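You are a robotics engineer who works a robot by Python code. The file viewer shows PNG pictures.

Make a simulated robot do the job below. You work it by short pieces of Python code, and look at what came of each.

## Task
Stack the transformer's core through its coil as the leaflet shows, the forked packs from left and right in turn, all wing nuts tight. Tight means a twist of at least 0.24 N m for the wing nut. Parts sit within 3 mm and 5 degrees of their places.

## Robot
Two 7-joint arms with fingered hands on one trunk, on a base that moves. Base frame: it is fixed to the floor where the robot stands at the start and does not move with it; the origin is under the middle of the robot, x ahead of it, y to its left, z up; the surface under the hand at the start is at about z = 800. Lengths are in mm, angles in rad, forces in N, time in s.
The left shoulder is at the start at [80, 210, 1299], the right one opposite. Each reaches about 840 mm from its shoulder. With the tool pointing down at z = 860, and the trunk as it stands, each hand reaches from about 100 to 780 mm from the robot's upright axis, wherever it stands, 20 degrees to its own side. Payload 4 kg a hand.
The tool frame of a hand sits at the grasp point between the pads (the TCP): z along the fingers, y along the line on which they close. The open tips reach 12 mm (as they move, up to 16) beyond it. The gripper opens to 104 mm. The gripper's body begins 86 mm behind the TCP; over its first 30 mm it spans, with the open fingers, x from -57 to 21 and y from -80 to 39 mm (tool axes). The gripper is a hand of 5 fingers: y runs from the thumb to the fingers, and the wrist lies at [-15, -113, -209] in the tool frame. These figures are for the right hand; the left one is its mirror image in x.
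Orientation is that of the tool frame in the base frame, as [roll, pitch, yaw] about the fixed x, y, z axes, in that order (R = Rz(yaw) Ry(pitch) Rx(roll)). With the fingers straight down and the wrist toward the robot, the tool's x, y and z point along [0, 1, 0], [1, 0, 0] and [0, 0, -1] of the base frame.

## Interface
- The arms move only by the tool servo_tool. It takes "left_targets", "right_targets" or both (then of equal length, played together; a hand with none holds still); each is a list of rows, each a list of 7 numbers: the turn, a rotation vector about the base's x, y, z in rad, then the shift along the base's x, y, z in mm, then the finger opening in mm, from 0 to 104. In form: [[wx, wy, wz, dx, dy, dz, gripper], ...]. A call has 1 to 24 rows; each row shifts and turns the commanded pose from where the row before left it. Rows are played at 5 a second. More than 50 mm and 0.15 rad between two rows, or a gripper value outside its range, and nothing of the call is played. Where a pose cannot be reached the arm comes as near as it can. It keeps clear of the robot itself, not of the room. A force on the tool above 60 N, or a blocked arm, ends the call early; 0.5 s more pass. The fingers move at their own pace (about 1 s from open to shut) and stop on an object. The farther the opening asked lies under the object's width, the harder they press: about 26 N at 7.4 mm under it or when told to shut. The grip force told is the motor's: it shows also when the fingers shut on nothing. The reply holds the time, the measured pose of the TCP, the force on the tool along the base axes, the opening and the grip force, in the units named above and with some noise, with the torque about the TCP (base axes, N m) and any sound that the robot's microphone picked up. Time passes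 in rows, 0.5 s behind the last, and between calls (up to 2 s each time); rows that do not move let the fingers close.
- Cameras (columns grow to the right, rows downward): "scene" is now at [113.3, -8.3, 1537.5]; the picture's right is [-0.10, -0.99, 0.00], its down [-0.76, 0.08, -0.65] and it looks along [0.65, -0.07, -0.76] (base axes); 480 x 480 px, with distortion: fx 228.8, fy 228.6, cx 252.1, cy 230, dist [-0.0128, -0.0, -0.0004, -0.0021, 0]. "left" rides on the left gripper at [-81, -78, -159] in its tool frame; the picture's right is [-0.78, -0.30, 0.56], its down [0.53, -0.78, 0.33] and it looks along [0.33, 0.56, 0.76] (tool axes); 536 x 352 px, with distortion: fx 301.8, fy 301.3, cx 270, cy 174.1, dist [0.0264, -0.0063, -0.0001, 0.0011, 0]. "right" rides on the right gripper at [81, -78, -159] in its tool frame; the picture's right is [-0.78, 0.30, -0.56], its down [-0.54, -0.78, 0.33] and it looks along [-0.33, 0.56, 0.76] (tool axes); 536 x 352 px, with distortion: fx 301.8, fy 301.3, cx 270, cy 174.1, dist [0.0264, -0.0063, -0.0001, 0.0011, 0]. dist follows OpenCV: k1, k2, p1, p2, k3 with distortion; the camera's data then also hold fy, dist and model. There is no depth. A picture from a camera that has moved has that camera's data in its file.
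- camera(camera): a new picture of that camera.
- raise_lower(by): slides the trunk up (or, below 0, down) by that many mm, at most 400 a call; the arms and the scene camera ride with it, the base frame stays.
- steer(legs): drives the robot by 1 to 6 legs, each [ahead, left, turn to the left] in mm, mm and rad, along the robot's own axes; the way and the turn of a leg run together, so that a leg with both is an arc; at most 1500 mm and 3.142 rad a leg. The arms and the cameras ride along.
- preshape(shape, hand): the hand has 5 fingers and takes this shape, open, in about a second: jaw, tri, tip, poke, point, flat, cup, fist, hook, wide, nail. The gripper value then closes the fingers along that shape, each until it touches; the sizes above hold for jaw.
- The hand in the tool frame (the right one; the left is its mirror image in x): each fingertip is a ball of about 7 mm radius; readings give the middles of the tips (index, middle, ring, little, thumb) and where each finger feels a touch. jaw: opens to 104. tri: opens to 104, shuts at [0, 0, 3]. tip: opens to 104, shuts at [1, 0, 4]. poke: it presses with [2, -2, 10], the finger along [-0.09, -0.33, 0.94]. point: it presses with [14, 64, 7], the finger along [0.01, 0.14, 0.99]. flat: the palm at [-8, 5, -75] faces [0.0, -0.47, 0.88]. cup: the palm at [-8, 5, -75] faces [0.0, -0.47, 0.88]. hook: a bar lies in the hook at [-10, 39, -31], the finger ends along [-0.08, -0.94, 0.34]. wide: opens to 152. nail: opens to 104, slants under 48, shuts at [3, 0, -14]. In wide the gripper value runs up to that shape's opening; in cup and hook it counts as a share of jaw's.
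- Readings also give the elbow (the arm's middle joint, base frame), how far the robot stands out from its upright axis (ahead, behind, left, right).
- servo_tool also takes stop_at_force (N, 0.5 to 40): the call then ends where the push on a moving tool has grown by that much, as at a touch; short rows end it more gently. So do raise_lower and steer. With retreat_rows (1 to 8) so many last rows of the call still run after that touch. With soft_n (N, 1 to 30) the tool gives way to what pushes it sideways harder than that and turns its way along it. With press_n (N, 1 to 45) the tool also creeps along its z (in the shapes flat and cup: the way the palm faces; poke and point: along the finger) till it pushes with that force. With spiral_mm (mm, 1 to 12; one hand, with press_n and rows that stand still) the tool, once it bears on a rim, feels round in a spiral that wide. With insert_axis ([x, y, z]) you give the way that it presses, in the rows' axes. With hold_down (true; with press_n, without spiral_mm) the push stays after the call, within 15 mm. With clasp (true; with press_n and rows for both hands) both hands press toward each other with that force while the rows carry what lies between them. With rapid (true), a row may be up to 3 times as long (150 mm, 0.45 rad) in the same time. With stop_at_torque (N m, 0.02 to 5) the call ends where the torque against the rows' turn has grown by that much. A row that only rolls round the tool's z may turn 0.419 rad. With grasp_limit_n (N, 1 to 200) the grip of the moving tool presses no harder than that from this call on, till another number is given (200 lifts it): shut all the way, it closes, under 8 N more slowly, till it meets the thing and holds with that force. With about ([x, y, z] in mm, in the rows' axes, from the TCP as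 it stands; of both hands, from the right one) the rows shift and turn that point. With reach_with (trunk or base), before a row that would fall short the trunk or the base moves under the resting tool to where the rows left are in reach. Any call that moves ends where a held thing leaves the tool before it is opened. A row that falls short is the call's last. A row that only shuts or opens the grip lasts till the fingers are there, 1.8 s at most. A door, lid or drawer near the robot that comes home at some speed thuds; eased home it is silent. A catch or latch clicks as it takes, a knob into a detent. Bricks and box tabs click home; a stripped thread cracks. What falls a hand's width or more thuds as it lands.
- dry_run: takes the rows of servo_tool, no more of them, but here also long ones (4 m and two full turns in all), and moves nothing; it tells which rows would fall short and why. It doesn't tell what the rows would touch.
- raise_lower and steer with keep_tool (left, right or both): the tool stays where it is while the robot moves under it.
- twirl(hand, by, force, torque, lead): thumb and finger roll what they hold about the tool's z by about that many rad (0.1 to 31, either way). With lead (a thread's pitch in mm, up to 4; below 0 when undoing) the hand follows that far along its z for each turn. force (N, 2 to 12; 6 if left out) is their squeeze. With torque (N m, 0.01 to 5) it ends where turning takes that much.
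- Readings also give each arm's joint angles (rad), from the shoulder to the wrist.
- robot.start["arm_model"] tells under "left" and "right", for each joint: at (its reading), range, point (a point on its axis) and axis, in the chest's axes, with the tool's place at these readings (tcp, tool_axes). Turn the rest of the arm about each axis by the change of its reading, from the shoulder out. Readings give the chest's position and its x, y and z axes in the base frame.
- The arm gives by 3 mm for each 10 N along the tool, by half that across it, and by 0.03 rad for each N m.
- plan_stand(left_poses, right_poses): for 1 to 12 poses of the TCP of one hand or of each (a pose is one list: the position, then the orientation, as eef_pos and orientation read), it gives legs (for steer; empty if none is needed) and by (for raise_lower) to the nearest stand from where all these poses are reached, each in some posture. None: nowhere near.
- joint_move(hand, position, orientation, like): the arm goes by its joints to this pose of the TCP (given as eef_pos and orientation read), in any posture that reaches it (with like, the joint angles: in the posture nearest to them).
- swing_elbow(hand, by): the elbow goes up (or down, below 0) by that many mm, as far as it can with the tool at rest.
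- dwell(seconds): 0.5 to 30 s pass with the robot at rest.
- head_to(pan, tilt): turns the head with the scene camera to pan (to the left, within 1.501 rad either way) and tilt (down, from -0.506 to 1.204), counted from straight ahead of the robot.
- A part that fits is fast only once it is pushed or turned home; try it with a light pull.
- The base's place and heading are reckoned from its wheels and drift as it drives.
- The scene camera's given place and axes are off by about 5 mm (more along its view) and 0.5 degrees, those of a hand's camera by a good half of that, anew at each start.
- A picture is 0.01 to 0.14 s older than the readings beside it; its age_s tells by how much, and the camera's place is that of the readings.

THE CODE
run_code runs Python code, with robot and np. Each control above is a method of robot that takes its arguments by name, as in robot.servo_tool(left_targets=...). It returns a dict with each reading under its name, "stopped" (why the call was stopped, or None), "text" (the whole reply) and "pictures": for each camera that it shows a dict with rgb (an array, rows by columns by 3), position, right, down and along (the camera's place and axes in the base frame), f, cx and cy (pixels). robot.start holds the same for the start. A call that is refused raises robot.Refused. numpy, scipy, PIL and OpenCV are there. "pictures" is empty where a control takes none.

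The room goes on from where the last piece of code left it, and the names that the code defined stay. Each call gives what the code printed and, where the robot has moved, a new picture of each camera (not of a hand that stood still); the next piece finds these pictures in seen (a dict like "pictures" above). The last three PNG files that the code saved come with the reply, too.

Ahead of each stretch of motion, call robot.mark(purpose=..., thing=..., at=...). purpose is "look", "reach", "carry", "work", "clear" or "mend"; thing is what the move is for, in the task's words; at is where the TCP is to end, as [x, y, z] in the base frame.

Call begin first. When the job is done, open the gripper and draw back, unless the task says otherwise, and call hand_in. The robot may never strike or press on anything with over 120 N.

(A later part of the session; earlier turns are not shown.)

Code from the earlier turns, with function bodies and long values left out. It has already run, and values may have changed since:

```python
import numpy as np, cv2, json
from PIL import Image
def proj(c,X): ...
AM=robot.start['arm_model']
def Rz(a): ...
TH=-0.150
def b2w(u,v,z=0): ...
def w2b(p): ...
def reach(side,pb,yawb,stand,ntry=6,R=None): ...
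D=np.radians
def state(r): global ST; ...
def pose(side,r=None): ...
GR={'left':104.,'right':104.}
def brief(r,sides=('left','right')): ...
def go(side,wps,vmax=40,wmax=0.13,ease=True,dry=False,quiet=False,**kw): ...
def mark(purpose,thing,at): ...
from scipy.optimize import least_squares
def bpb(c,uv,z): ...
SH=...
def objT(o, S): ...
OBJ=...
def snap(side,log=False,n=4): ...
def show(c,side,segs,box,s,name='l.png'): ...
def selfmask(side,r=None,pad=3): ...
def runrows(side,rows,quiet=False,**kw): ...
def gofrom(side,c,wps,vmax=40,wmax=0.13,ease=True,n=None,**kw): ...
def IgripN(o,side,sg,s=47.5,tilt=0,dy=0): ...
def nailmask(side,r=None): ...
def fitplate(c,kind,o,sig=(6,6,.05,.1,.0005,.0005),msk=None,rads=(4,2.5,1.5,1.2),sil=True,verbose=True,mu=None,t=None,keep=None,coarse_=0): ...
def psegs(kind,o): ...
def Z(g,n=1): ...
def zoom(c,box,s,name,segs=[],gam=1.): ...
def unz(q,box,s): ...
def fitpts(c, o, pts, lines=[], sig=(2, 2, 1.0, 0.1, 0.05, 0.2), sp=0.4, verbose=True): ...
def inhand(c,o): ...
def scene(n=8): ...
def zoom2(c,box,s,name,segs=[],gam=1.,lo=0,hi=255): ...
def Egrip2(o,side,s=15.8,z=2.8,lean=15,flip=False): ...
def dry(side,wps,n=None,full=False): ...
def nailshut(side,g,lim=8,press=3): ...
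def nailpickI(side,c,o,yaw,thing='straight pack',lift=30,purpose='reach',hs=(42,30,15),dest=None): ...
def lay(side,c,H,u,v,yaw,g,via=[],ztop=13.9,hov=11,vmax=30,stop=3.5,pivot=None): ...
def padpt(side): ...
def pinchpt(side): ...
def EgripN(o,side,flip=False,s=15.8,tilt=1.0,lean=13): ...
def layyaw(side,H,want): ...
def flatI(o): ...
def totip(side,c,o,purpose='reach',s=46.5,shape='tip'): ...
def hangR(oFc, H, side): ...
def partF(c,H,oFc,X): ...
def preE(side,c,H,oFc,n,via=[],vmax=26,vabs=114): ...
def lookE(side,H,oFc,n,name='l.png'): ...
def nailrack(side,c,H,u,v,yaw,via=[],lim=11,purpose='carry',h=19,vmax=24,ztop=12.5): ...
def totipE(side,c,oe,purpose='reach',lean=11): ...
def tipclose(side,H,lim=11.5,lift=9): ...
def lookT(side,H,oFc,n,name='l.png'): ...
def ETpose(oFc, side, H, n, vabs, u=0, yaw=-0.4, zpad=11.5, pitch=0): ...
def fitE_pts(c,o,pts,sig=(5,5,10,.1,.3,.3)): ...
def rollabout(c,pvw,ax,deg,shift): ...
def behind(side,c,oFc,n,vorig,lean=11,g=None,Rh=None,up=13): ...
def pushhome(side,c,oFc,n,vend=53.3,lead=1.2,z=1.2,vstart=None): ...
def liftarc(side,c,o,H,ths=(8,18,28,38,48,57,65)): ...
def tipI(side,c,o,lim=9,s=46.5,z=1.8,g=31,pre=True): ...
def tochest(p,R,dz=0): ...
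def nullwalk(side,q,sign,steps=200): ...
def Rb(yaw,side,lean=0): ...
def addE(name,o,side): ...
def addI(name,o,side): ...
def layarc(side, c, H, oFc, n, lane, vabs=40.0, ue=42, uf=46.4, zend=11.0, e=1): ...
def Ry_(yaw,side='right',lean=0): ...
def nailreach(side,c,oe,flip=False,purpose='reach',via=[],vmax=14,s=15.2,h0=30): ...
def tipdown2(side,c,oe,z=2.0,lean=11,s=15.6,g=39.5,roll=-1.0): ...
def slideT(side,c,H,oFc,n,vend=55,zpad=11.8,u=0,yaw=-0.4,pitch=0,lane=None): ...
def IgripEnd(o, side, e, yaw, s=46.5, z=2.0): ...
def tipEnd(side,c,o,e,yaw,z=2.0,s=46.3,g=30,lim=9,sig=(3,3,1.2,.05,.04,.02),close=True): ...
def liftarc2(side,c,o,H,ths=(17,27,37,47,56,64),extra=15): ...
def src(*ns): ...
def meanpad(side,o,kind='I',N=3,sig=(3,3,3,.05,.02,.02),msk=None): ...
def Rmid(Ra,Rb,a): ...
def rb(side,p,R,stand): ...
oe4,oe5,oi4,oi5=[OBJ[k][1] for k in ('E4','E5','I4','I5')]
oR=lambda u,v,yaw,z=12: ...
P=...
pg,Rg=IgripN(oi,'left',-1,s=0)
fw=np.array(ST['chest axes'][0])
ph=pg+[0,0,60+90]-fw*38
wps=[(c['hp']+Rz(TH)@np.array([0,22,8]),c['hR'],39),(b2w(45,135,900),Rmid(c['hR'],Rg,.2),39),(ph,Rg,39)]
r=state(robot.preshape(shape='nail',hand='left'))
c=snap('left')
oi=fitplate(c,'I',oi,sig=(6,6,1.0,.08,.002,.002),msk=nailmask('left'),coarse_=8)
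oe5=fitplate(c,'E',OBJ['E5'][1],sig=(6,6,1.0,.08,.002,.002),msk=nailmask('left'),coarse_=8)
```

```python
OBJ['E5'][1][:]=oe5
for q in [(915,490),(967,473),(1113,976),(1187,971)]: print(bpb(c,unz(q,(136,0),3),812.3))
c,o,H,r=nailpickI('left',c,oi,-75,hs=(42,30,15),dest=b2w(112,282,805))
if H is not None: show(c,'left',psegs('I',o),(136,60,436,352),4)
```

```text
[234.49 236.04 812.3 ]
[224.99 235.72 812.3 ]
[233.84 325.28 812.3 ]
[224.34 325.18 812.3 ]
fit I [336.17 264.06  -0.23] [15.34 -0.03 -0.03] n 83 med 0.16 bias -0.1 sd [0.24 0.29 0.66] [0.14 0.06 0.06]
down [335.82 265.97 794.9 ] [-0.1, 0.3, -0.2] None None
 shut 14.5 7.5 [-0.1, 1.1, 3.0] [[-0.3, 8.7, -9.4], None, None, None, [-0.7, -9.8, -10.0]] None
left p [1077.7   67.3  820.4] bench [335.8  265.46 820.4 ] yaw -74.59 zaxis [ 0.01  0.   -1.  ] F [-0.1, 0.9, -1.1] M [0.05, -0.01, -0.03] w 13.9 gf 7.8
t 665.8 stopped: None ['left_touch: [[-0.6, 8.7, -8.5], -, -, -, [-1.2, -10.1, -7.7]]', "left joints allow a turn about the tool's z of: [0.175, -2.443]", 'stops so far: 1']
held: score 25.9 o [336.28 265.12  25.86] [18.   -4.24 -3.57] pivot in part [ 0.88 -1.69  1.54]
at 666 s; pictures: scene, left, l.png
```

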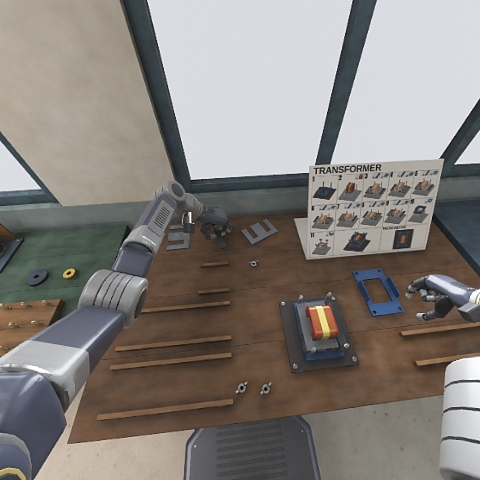

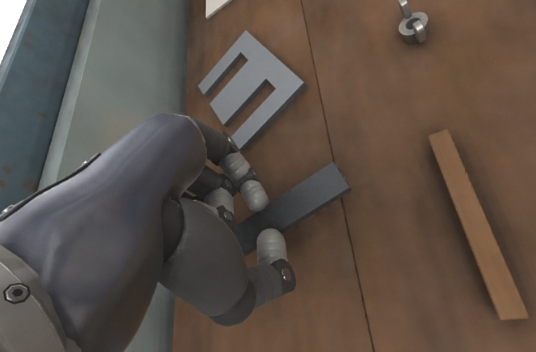

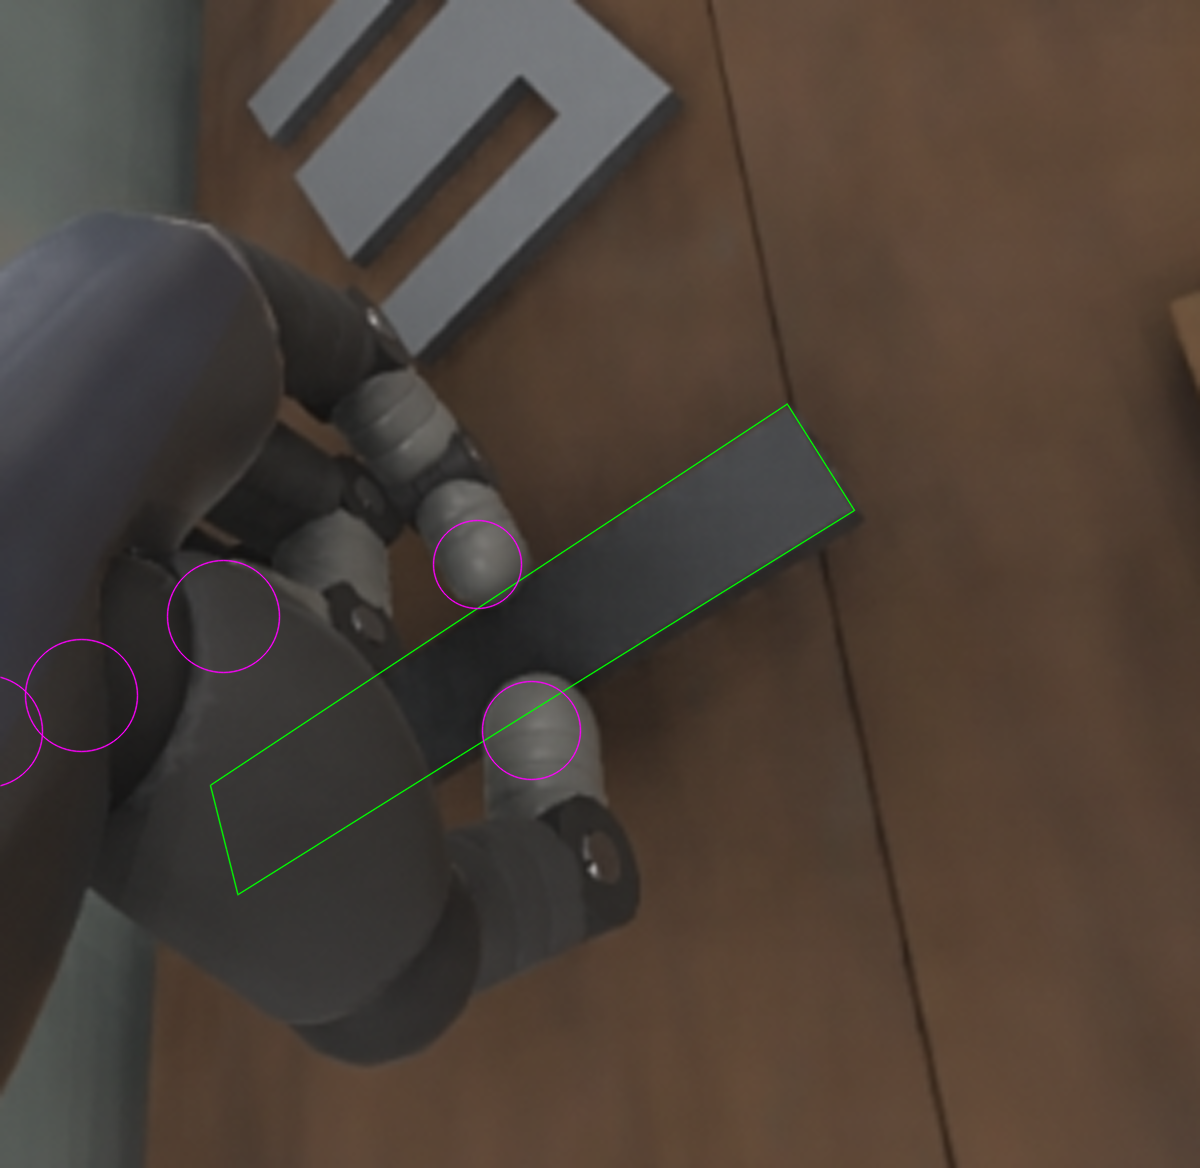

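```python
ly=layyaw('left',H,-90)
r=lay('left',c,H,112,282,ly,30,via=[(c['hp']+Rz(TH)@np.array([-25,2,8]),c['hR'],0)],ztop=12.5,hov=9,vmax=28)
c=snap('left'); o=fitplate(c,'I',np.array([112,282,12.5,D(ly),0,0]),sig=(4,4,1.,.1,.002,.002),msk=nailmask('left'),coarse_=4)
if abs(o[0]-112)<6 and abs(o[1]-282)<8:
    c,o=totip('left',c,o)
show(c,'left',psegs('I',o),(136,60,436,352),4)
```

```text
left p [1008.    81.   830.3] bench [264.84 268.59 830.3 ] yaw -78.83 zaxis [ 0. -0. -1.] F [0.0, 0.3, 0.1] M [0.01, -0.02, 0.07] w 0.0 gf 0.1
t 667.2 stopped: stopped in row 5 (left hand): the held thing left the tool; the commanded pose is now the measured one ["left joints allow a turn about the tool's z of: [0.873, -3.316]", 'stops so far: 1', 'stopped in row 5 (left hand): the held thing left the tool; the commanded pose is now the measured one']
fit I [107.52 277.99  12.5 ] [-0.07  0.   -0.  ] n 2 med 0.0 bias -0.0 sd [0.32 2.59 1.  ] [4.37 0.11 0.11]
fit I [109.51 277.22  12.5 ] [ 2.74 -0.   -0.  ] n 1 med 0.0 bias 0.0 sd [4.   1.97 0.7 ] [5.02 0.11 0.11]
at 671 s; pictures: scene, left, l.png
```

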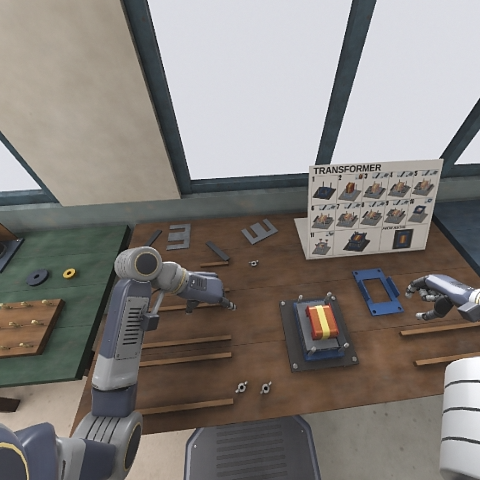

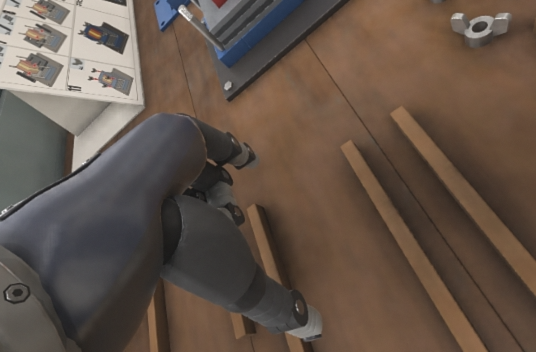

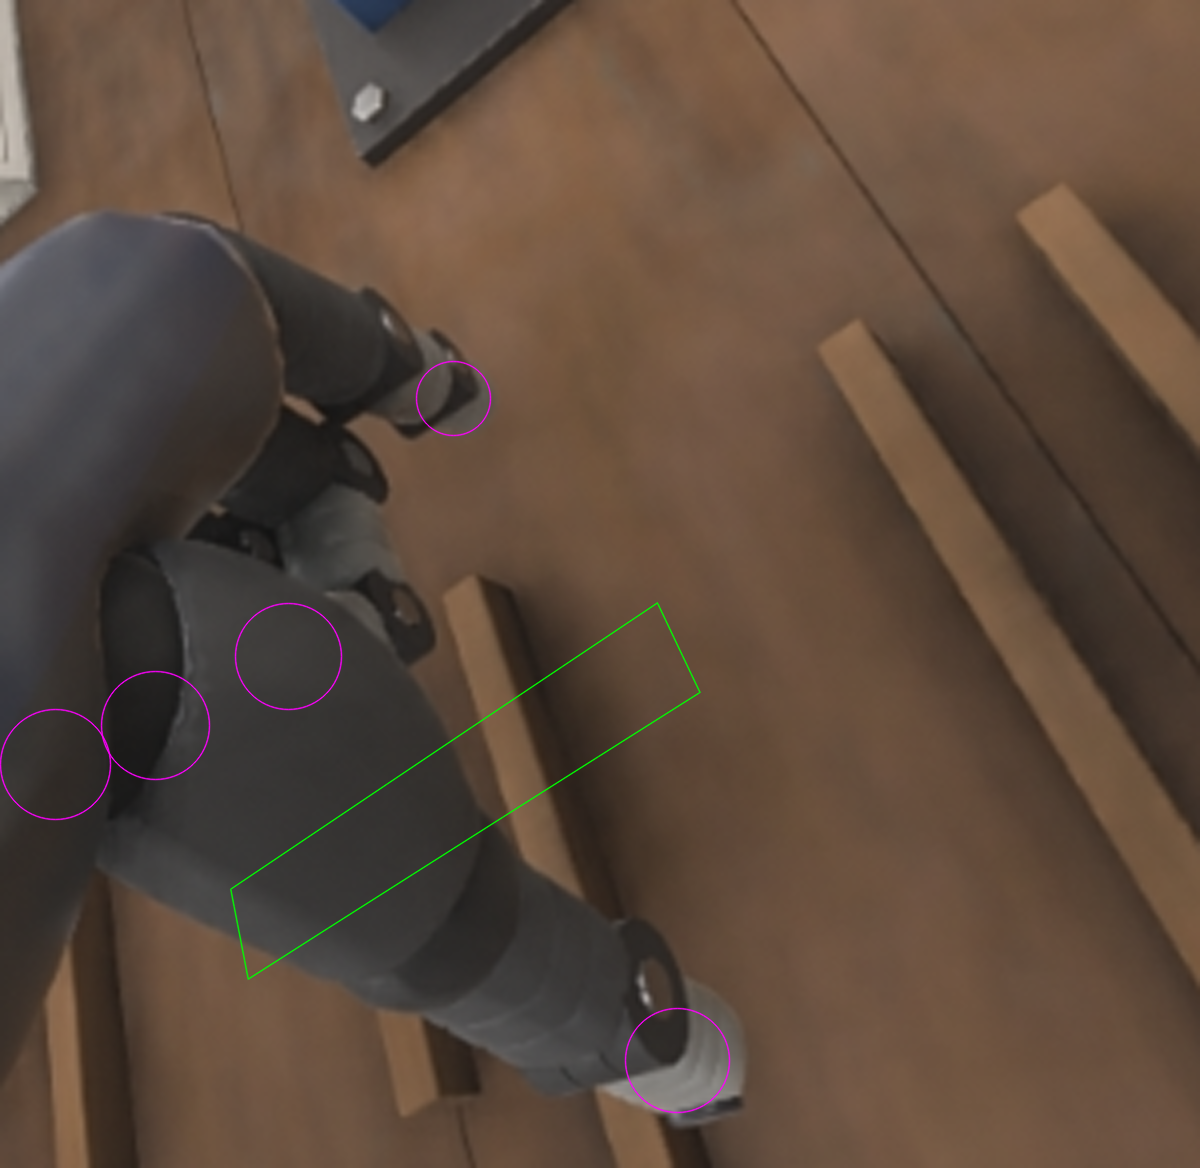

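```python
cs=scene(); Bs=(185,215,265,295); zoom(cs,Bs,12,'s.png',gam=.8)
```

```text
at 671 s; pictures: s.png
```

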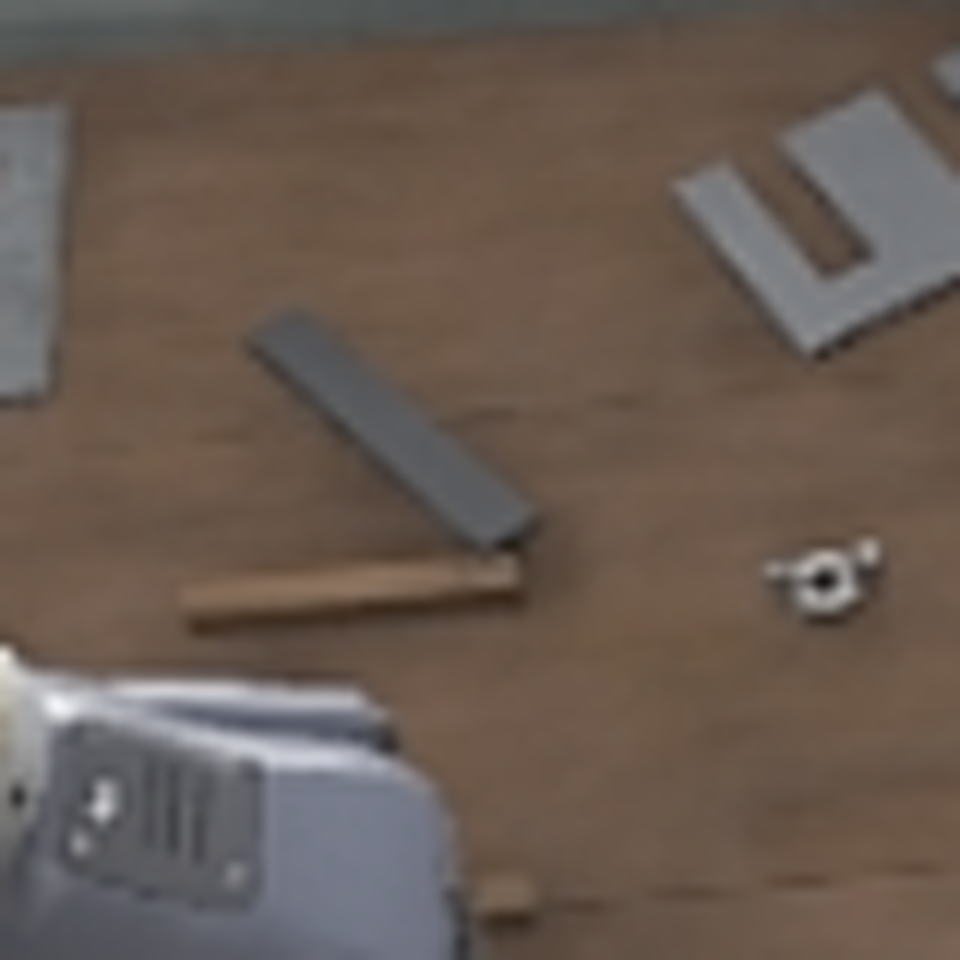

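```python
for q in [(248,340),(295,310),(485,546),(537,515)]: print(q,bpb(cs,unz(q,Bs,12),806),bpb(cs,unz(q,Bs,12),818.5))
for q in [(183,595),(515,555),(520,578),(186,615)]: print('strip',bpb(cs,unz(q,Bs,12),812.5))
pts=[((57.15,9.5,6),unz((248,340),Bs,12)),((57.15,-9.5,6),unz((295,310),Bs,12)),((-57.15,9.5,6),unz((485,546),Bs,12)),((-57.15,-9.5,6),unz((537,515),Bs,12))]
oA=fitpts(cs,[280,270,0,D(32),0,0],pts,sig=(30,30,.01,1,.0001,.0001))
oB=fitpts(cs,[280,270,6.2,D(32),0,D(6.2)],pts,sig=(30,30,.01,1,.0001,.0001))
brief(ST,('left',))
```

```text
(248, 340) [320.88 310.75 806.  ] [310.86 308.42 818.5 ]
(295, 310) [330.87 297.49 806.  ] [320.65 295.43 818.5 ]
(485, 546) [242.83 243.2  806.  ] [234.36 242.2  818.5 ]
(537, 515) [251.76 228.76 806.  ] [243.11 228.05 818.5 ]
strip [230.16 323.19 812.5 ]
strip [234.77 234.65 812.5 ]
strip [227.27 233.48 812.5 ]
strip [223.77 322.03 812.5 ]
fit [287.29 270.34  -0.  ] [39.82  0.    0.  ] res [-0.9 -0.9 -0.6 -1.4  0.7  1.3  0.7  0.5]
fit [282.04 269.3    6.2 ] [38.13  0.    6.2 ] res [-0.4 -0.1  0.1 -0.5  0.   0.6  0.3 -0.2]
left p [809.8 121.5 851. ] bench [ 62.81 279.02 851.  ] yaw -89.77 zaxis [ 0.  0. -1.] F [1.1, 0.2, 0.0] M [0.02, 0.01, -0.01] w 98.9 gf 0.0
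t 670.5 stopped: None ['stops so far: 1']
at 671 s; pictures: none, as the robot has not moved
```

```python
oi=oB.copy(); oi[0]+=0; oi[1]+=2
of=flatI(oi); pg,Rg=IgripN(of,'left',-1,s=-44)
mark('mend','straight pack',pg)
p,R=pose('left')
r=go('left',[(b2w(190,290,868),Rmid(R,Rg,.5),60),(pg+[0,0,58],Rg,60)],vmax=34)
r=state(robot.preshape(shape='nail',hand='left')); GR['left']=104
c=snap('left'); oi=fitplate(c,'I',oi,sig=(6,6,1.5,.08,.1,.03),msk=nailmask('left'),coarse_=8)
show(c,'left',psegs('I',oi),(136,60,536,352),3)
```

```text
left p [1062.5  103.7  850.4] bench [315.33 299.18 850.4 ] yaw -52.3 zaxis [-0. -0. -1.] F [-0.4, 0.6, -0.4] M [0.04, -0.04, 0.0] w 60.2 gf 0.1
t 672.8 stopped: None ["left joints allow a turn about the tool's z of: [0.873, -2.443]", 'stops so far: 1']
fit I [282.7  270.37   6.08] [37.72  2.84  5.84] n 136 med 0.09 bias -0.13 sd [0.25 0.28 0.84] [0.31 0.71 0.68]
at 674 s; pictures: scene, left, l.png
```

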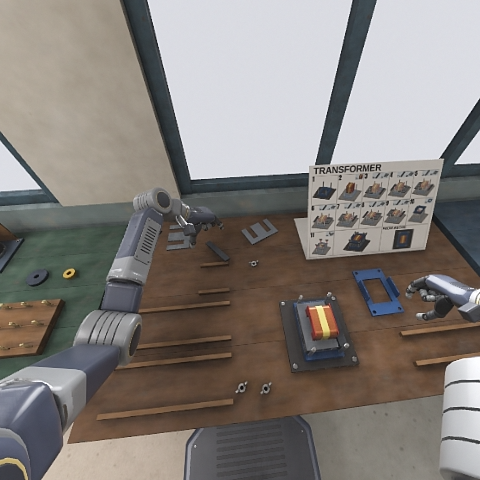

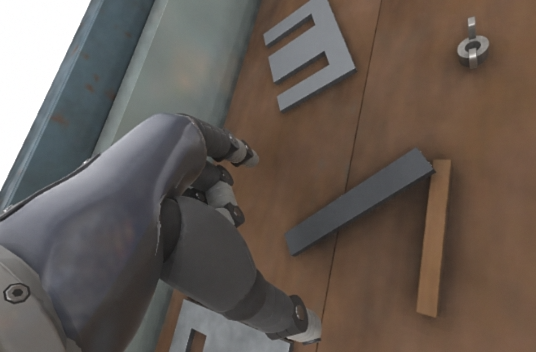

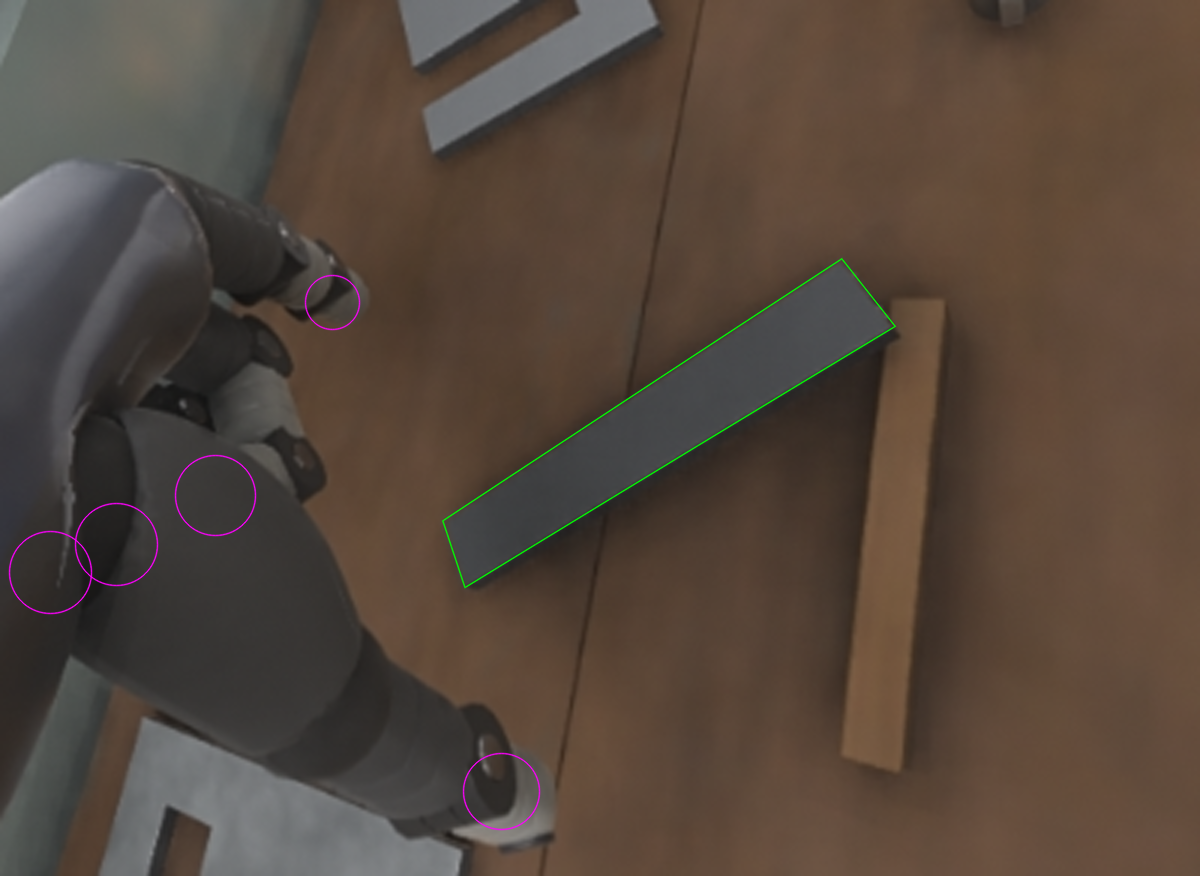

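```python
side='left'
pg,Rg=IgripN(flatI(oi),side,-1,s=-46)
r=gofrom(side,c,[(pg+[0,0,h],Rg,29) for h in (42,28,15)],vmax=9,quiet=True)
c=snap(side); oi=fitplate(c,'I',oi,sig=(3,3,.7,.05,.03,.01),msk=nailmask(side),coarse_=3)
pg,Rg=IgripN(flatI(oi),side,-1,s=-46)
r=gofrom(side,c,[(pg+[0,0,3.5],Rg,29)],vmax=7,quiet=True)
r=nailshut(side,29)
if r['left_gripper_force']>5 and r['left_gripper_width']>8:
    c=snap(side); zh=c['hp'][2]+0.8
    def tg(u,v,yaw):
        R=Ry_(yaw-90,'left'); p=b2w(u,v,zh)-R@pinchpt(side); p[2]=zh; return (p,R,0)
    r=gofrom(side,c,[tg(307,296,28),tg(299,282,0)],vmax=8,wmax=.08)
    r=runrows(side,Z(29,1),quiet=True)
c=snap(side); o=fitplate(c,'I',np.array([253,282,8.5,0,0,D(9)]),sig=(6,6,1.5,.1,.03,.03),msk=nailmask(side),coarse_=6)
show(c,'left',psegs('I',o),(136,60,536,352),3)
```

```text
fit I [283.19 269.85   5.99] [37.67  3.4   5.85] n 120 med 0.11 bias -0.14 sd [0.15 0.19 0.44] [0.21 0.62 0.36]
down [317.5 298.9 792.3] [-0.2, -0.8, 1.1] None [[-6.0, 17.8, -6.6], None, None, None, None]
 shut 15.0 7.9 [-0.8, 1.1, 4.4] [[-2.0, 11.1, -10.7], None, None, None, [-2.7, -10.4, -16.3]] None
left p [1042.4   88.4  792.9] bench [297.74 281.05 792.9 ] yaw -89.88 zaxis [-0.01 -0.   -1.  ] F [0.7, -0.2, 2.1] M [0.01, 0.02, 0.09] w 14.5 gf 8.3
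t 683.8 stopped: None ['left_touch: [[-3.5, 9.3, -14.4], -, -, -, [-2.8, -10.2, -14.9]]', "left joints allow a turn about the tool's z of: [0.175, -2.967]", 'stops so far: 1']
fit I [252.78 276.64   7.79] [ 5.07 -0.29 10.16] n 112 med 0.12 bias -0.06 sd [0.07 0.43 0.63] [0.32 0.57 0.48]
at 685 s; pictures: scene, left, l.png
```

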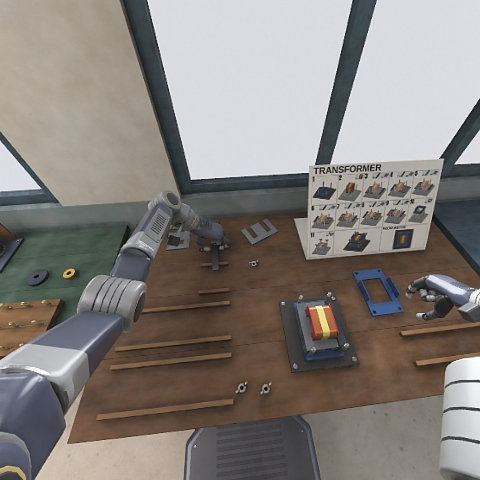

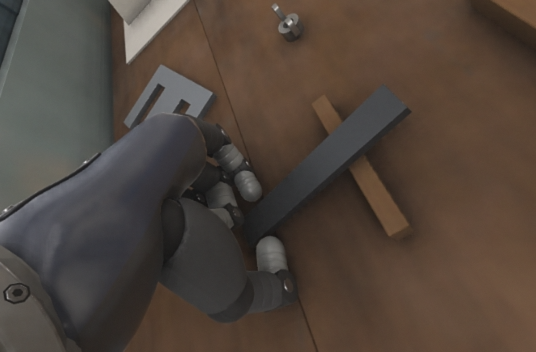

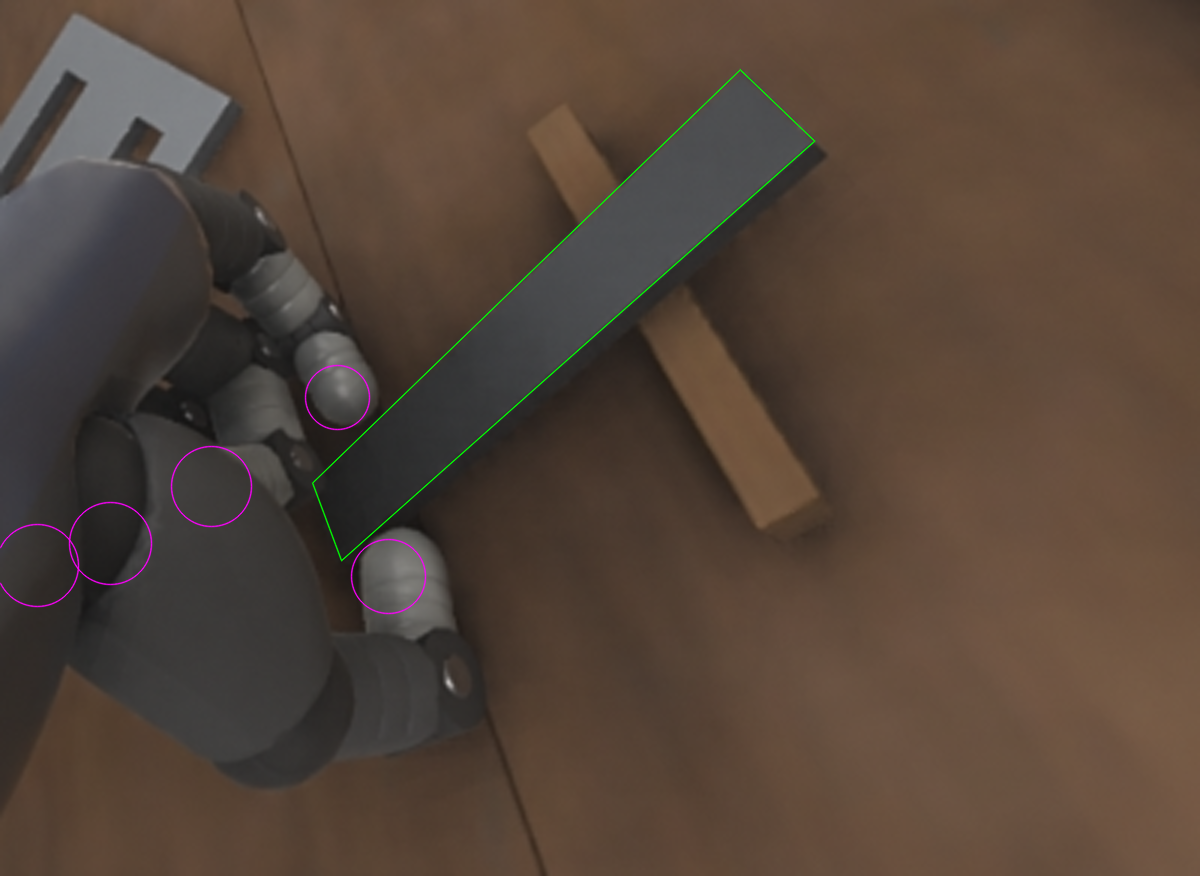

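```python
pg,Rg=IgripEnd(o,'left',-1,-90,s=45.3,z=2.5)
mark('reach','straight pack',pg)
r=gofrom('left',c,[(c['hp']+[0,0,18],c['hR'],29),(pg+[0,0,30]+Rz(TH)@np.array([45,0,-8]),Rg,29),(pg+[0,0,31],Rg,29)],vmax=26,quiet=True)
r=state(robot.preshape(shape='tip',hand='left')); GR['left']=104
c=snap('left'); o=fitplate(c,'I',o,sig=(4,4,1.5,.1,.005,.02),msk=selfmask('left'),coarse_=5)
c,o,H,r=tipEnd('left',c,o,-1,-90,z=2.5,s=45.3,sig=(3,3,1.5,.05,.005,.015))
show(c,'left',psegs('I',o),(160,140,400,352),5)
```

```text
fit I [255.67 275.74   7.96] [ 4.28 -0.31  9.12] n 69 med 0.12 bias 0.11 sd [0.75 0.56 1.33] [0.43 0.28 0.82]
fit I [255.23 276.38   6.95] [ 4.   -0.36  9.76] n 48 med 0.17 bias 0.03 sd [0.74 0.47 1.13] [0.22 0.28 0.35]
down None None
fit I [255.78 275.66   6.85] [ 4.07 -0.38  9.82] n 56 med 0.14 bias 0.02 sd [0.73 0.49 1.04] [0.2  0.28 0.3 ]
pad in I [-45.89   0.12   2.51] thumb 2.9 index 1.9
at 692 s; pictures: scene, left, l.png
```

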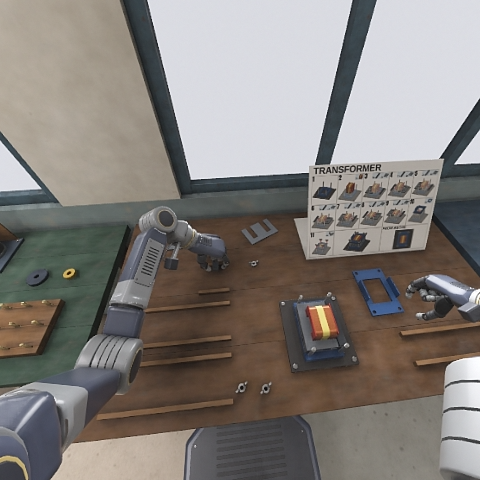

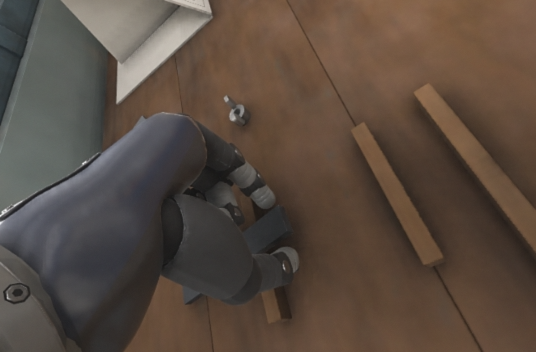

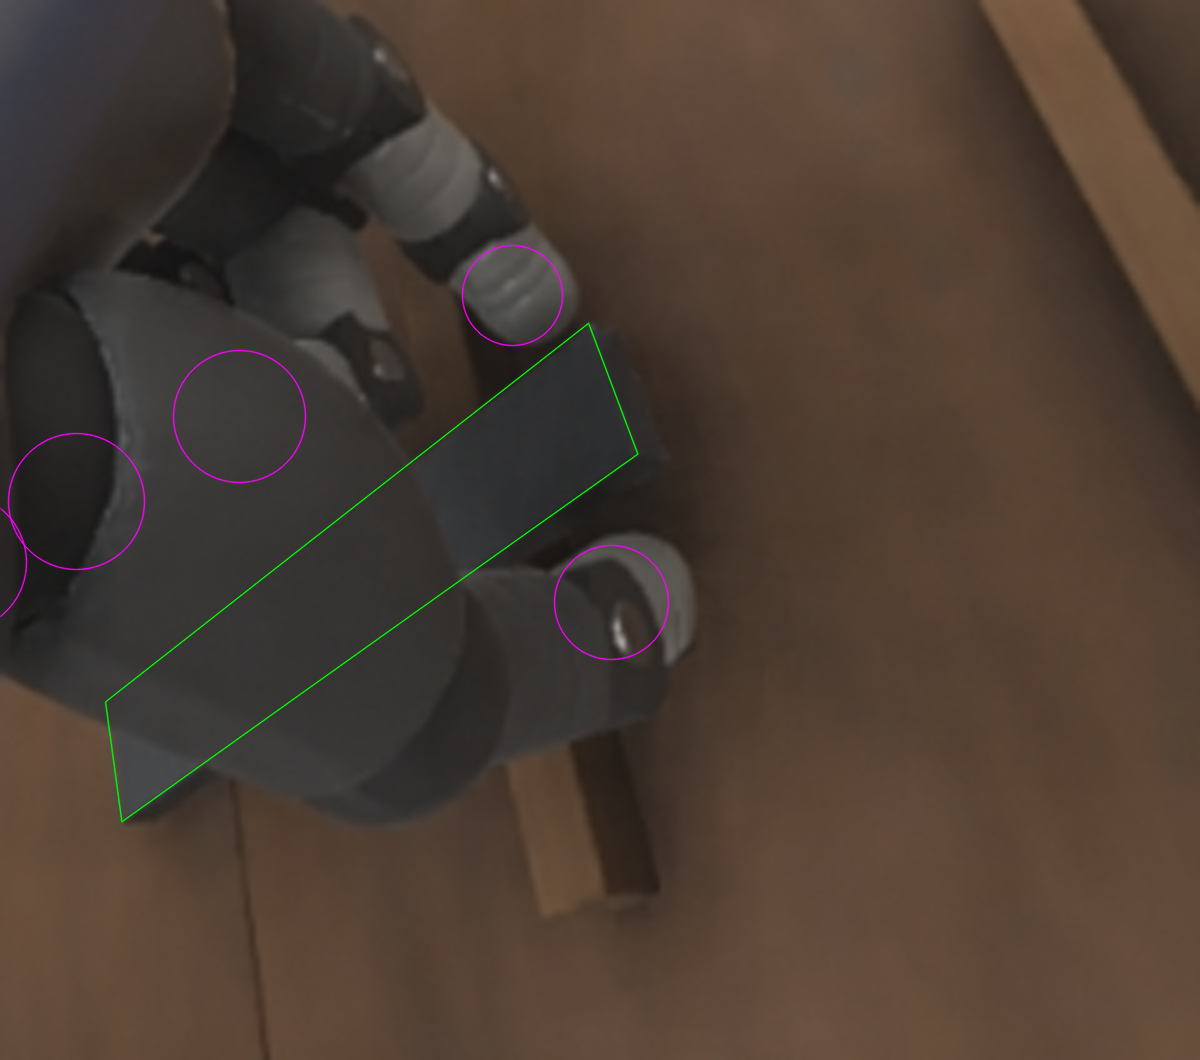

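```python
c=snap('left',n=16)
B1=(235,190,305,260); B2=(165,265,225,325)
zoom2(c,B1,14,'a.png',segs=[],gam=1.0,lo=20,hi=100)
zoom2(c,B2,14,'b.png',segs=[],gam=1.0,lo=20,hi=110)
for pit in (9.0,9.4,9.8,10.2):
    oo=o.copy(); oo[5]=D(pit); oo=fitplate(c,'I',oo,sig=(3,3,3,.05,.005,.0005),msk=selfmask('left'),rads=(2,1.5,1.2,1.2))
    Hh=inhand(c,oo); print(pit,Hh[0].T@(padpt('left')-Hh[1]))
```

```text
fit I [257.49 274.64   4.48] [ 4.61 -0.42  9.  ] n 57 med 0.16 bias 0.09 sd [0.36 0.29 0.56] [0.11 0.28 0.03]
9.0 [-47.82   1.67   5.27]
fit I [256.65 275.17   5.67] [ 4.39 -0.39  9.4 ] n 57 med 0.17 bias 0.04 sd [0.36 0.28 0.55] [0.11 0.28 0.03]
9.4 [-46.88   0.91   3.88]
fit I [255.79 275.72   6.89] [ 4.18 -0.38  9.8 ] n 58 med 0.14 bias -0.02 sd [0.36 0.28 0.55] [0.11 0.27 0.03]
9.8 [-45.89   0.14   2.49]
fit I [254.95 276.25   8.06] [ 3.95 -0.35 10.2 ] n 58 med 0.14 bias -0.06 sd [0.36 0.29 0.56] [0.11 0.27 0.03]
10.2 [-44.91  -0.61   1.16]
at 692 s; pictures: a.png, b.png
```

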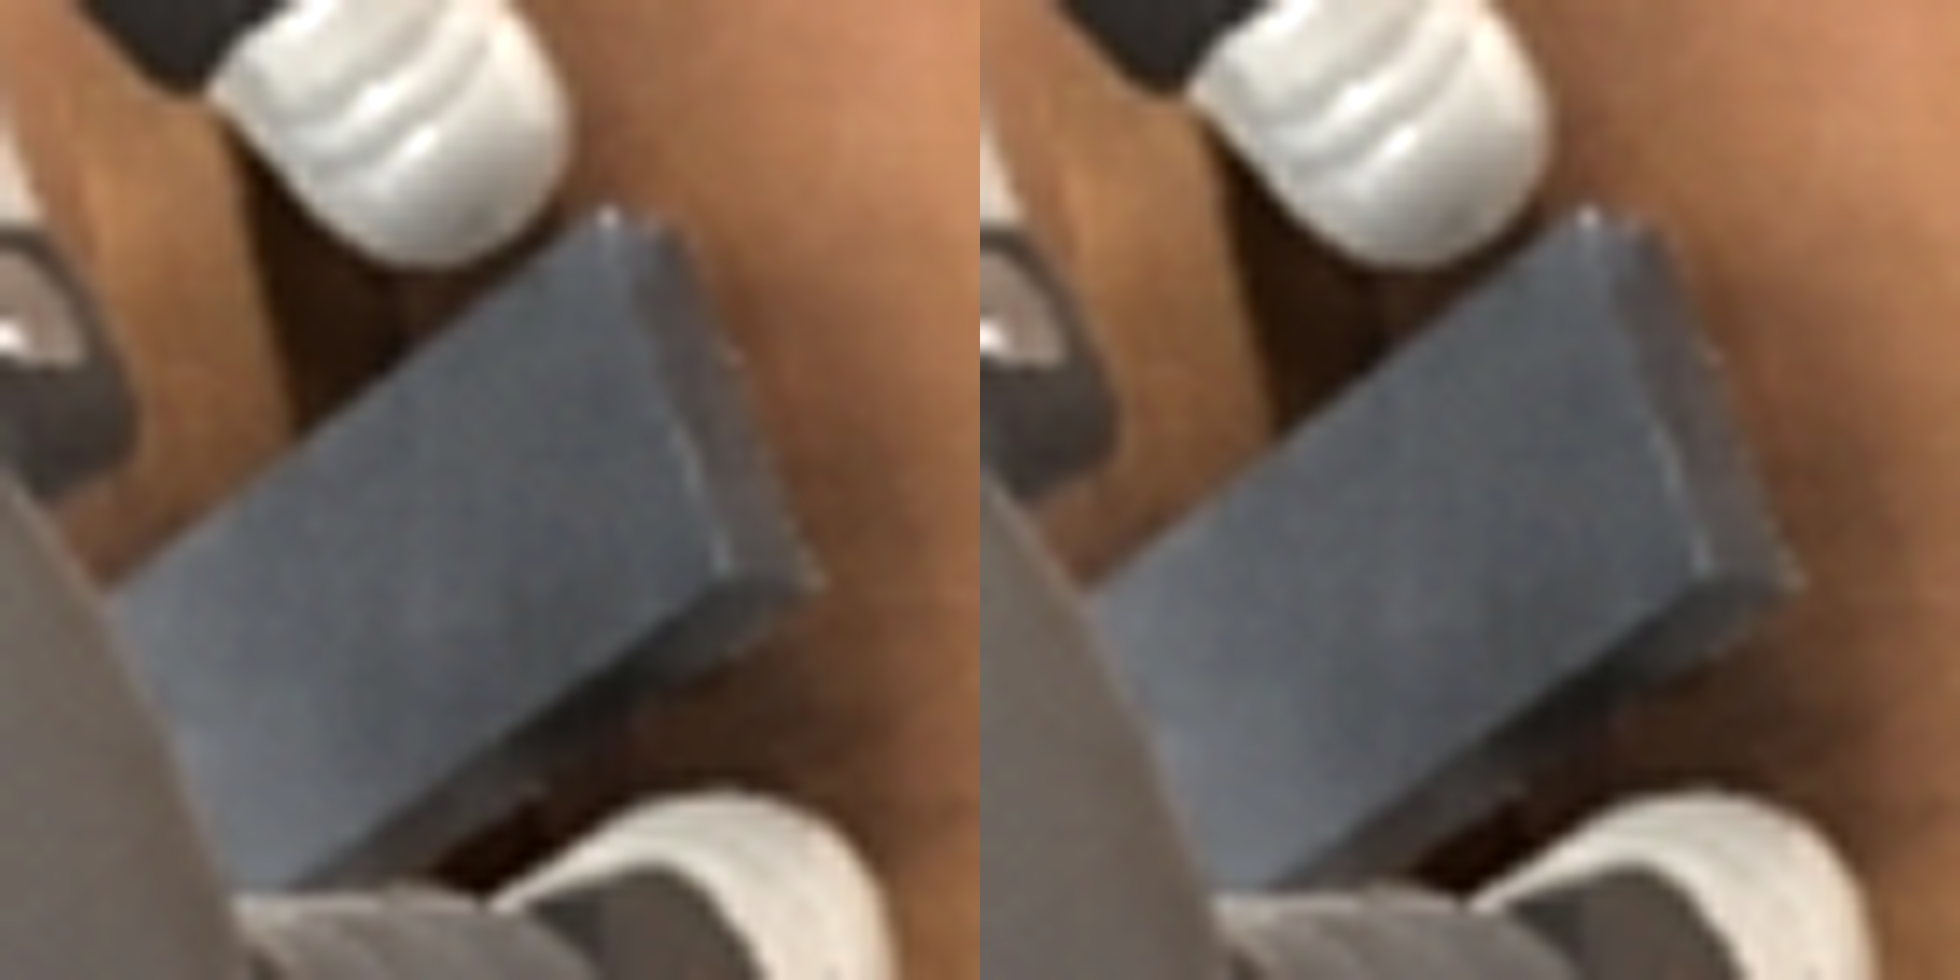

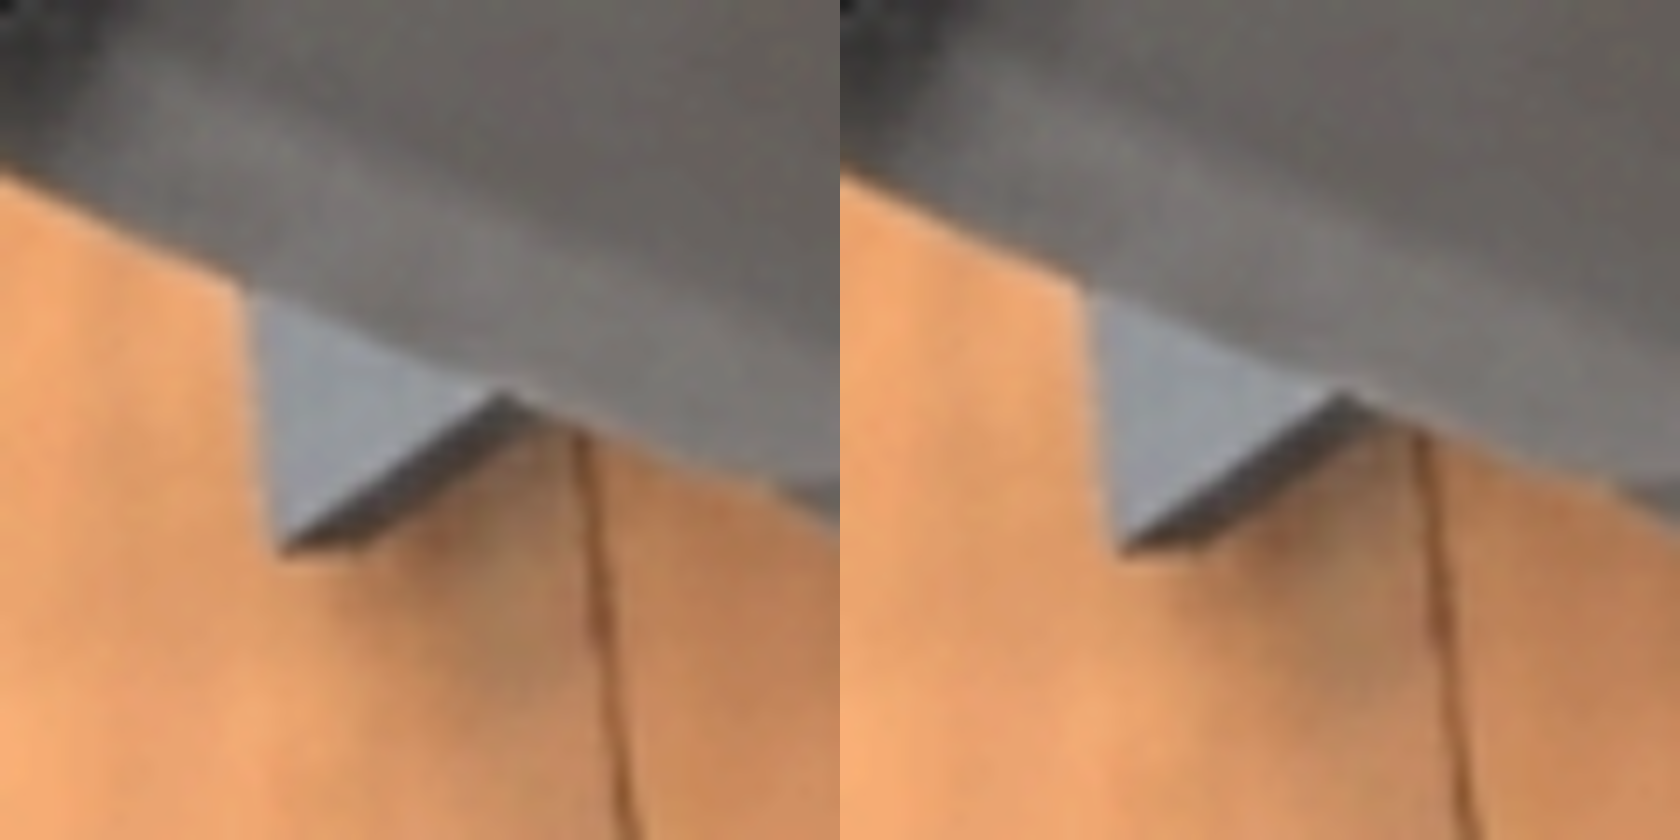

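```python
B3=(400,225,460,285); B4=(250,285,310,335); B5=(335,105,395,155)
ims=[]
for b in (B3,B4,B5):
    im=Image.fromarray(np.clip((c['rgb'].astype(float)-15)*255/130,0,255).astype(np.uint8)).crop(b); ims.append(im.resize((im.width*10,im.height*10),Image.BICUBIC))
W=Image.new('RGB',(1800,600)); [W.paste(im,(600*i,0)) for i,im in enumerate(ims)]; W.save('a.png')
```

```text
at 692 s; pictures: a.png
```

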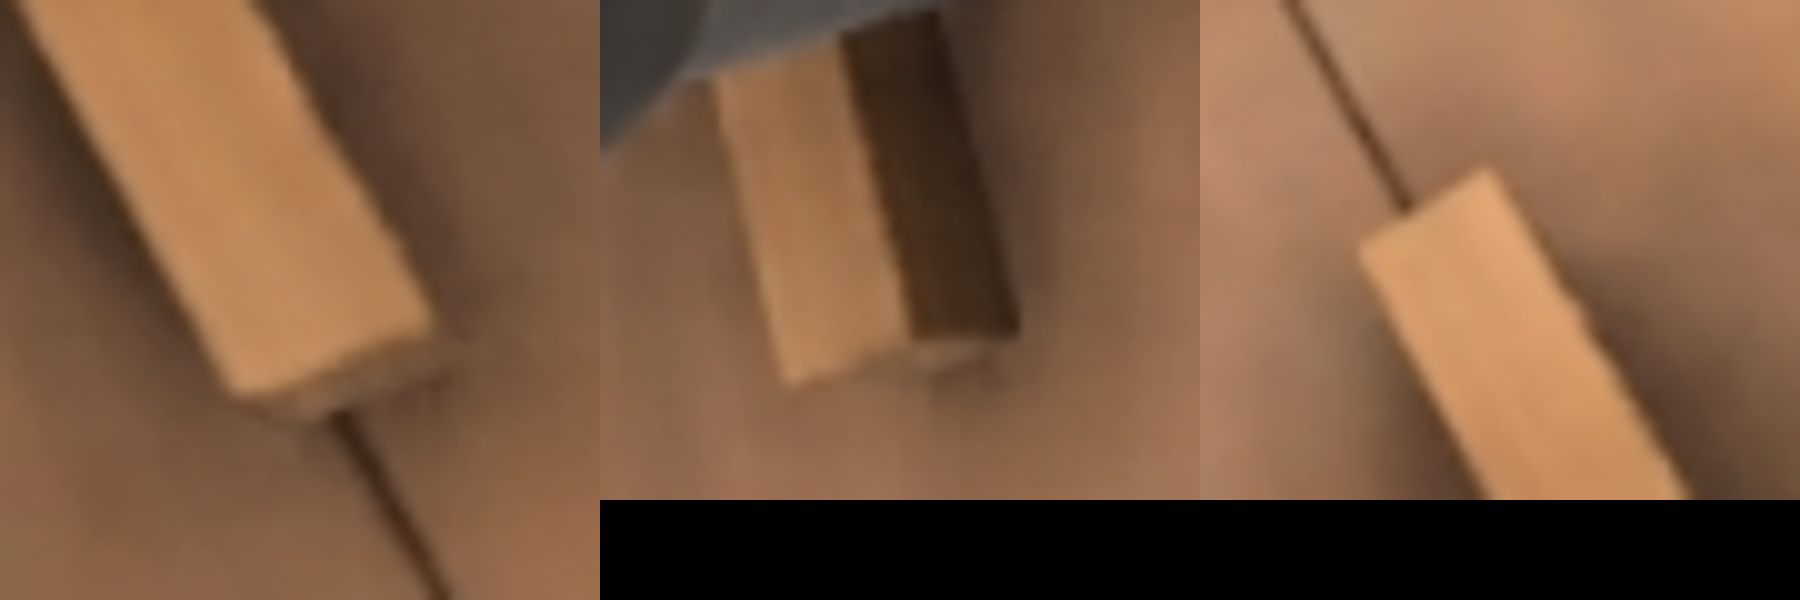

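```python
Ip=[((-57.15,-9.5,6),unz((607,215),B1,14)),((-57.15,9.5,6),unz((727,572),B1,14)),((-57.15,-9.5,0),unz((678,230),B1,14)),((-57.15,9.5,0),unz((822,585),B1,14)),((57.15,9.5,6),unz((275,550),B2,14)),((57.15,9.5,0),unz((362,550),B2,14))]
def res(x):
    oo=x[:6]; zb,h,w,L,u1,v1,u2,v2,ya=x[6:]; R,t=objT(oo,SH); out=[]
    for X,q in Ip: out+=list((proj(c,R@np.array(X)+t)-q)/.25)
    S=lambda u,v,du,dv,z: proj(c,b2w(u+du*np.cos(ya)-dv*np.sin(ya),v+du*np.sin(ya)+dv*np.cos(ya),800+zb+z))
    for P_,q in [((u1,v1,0,0,h),unz((783-600,388),B4,10)),((u1,v1,-w,0,h),unz((912-600,340),B4,10)),((u1,v1,-w,0,0),unz((1022-600,338),B4,10)),
                 ((u2,v2,0,0,h),unz((233,400),B3,10)),((u2,v2,-w,0,h),unz((437,327),B3,10)),((u2,v2,0,0,0),unz((300,424),B3,10)),((u2,v2,-w,0,0),unz((463,356),B3,10)),((u2,v2,0,-L,h),unz((1357-1200,247),B5,10)),((u2,v2,-w,-L,h),unz((1487-1200,165),B5,10))]:
        out+=list((S(*P_)-q)/.35)
    a,b=S(u1,v1,-w,0,h),S(u1,v1,-w,-80,h); d=(b-a)/np.linalg.norm(b-a); q=unz((260,280),B1,14); out.append((d[0]*(q-a)[1]-d[1]*(q-a)[0])/.35)
    low=w2b(R@np.array([57.15,0,0])+t); out.append((low[2]-800-zb)/.15)
    Pc=b2w(u1+45*np.sin(ya),v1-45,800+zb+h); out.append((R[:,2]@(Pc-t))/.15)
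    out+=[(oo[4]+D(.7))/D(.3),(L-90)/1.,(w-10)/1.,(ya-D(.5))/D(.5)]
    return np.array(out)
x0=np.r_[o,-1,14,10,90,234,325,141,325,0.01]
sol=least_squares(res,x0,x_scale=[1,1,1,.01,.01,.01,1,1,1,1,1,1,1,1,.01]); x=sol.x; sd=np.sqrt(np.diag(np.linalg.inv(sol.jac.T@sol.jac)))
print(x[:3],np.degrees(x[3:6]),x[6:],'\n',sd,'\n',np.round(sol.fun,1))
Hh=inhand(c,x[:6]); print(Hh[0].T@(padpt('left')-Hh[1]))
```

```text
[256.41 275.49   6.06] [ 4.13 -0.4   9.81] [ -3.73  13.19   9.26  91.01 236.2  323.95 140.67 323.06   0.01] 
 [0.43 0.27 0.62 0.   0.   0.   0.5  0.3  0.13 0.42 0.43 0.14 0.12 0.12 0.  ] 
 [-2.9 -1.6  2.1  0.6  0.8  0.2 -0.5  1.  -0.7  0.9  1.  -1.2  0.9  0.4 -0.5  0.3 -0.3 -0.7  2.9 -0.8 -0.4 -0.6 -4.   0.5  1.2  0.8  0.1 -0.4  0.1  0.6 -0.1
  0.4  0.5  1.   1.  -0.7  0.3]
[-46.63   0.37   3.2 ]
at 692 s; pictures: none, as the robot has not moved
```

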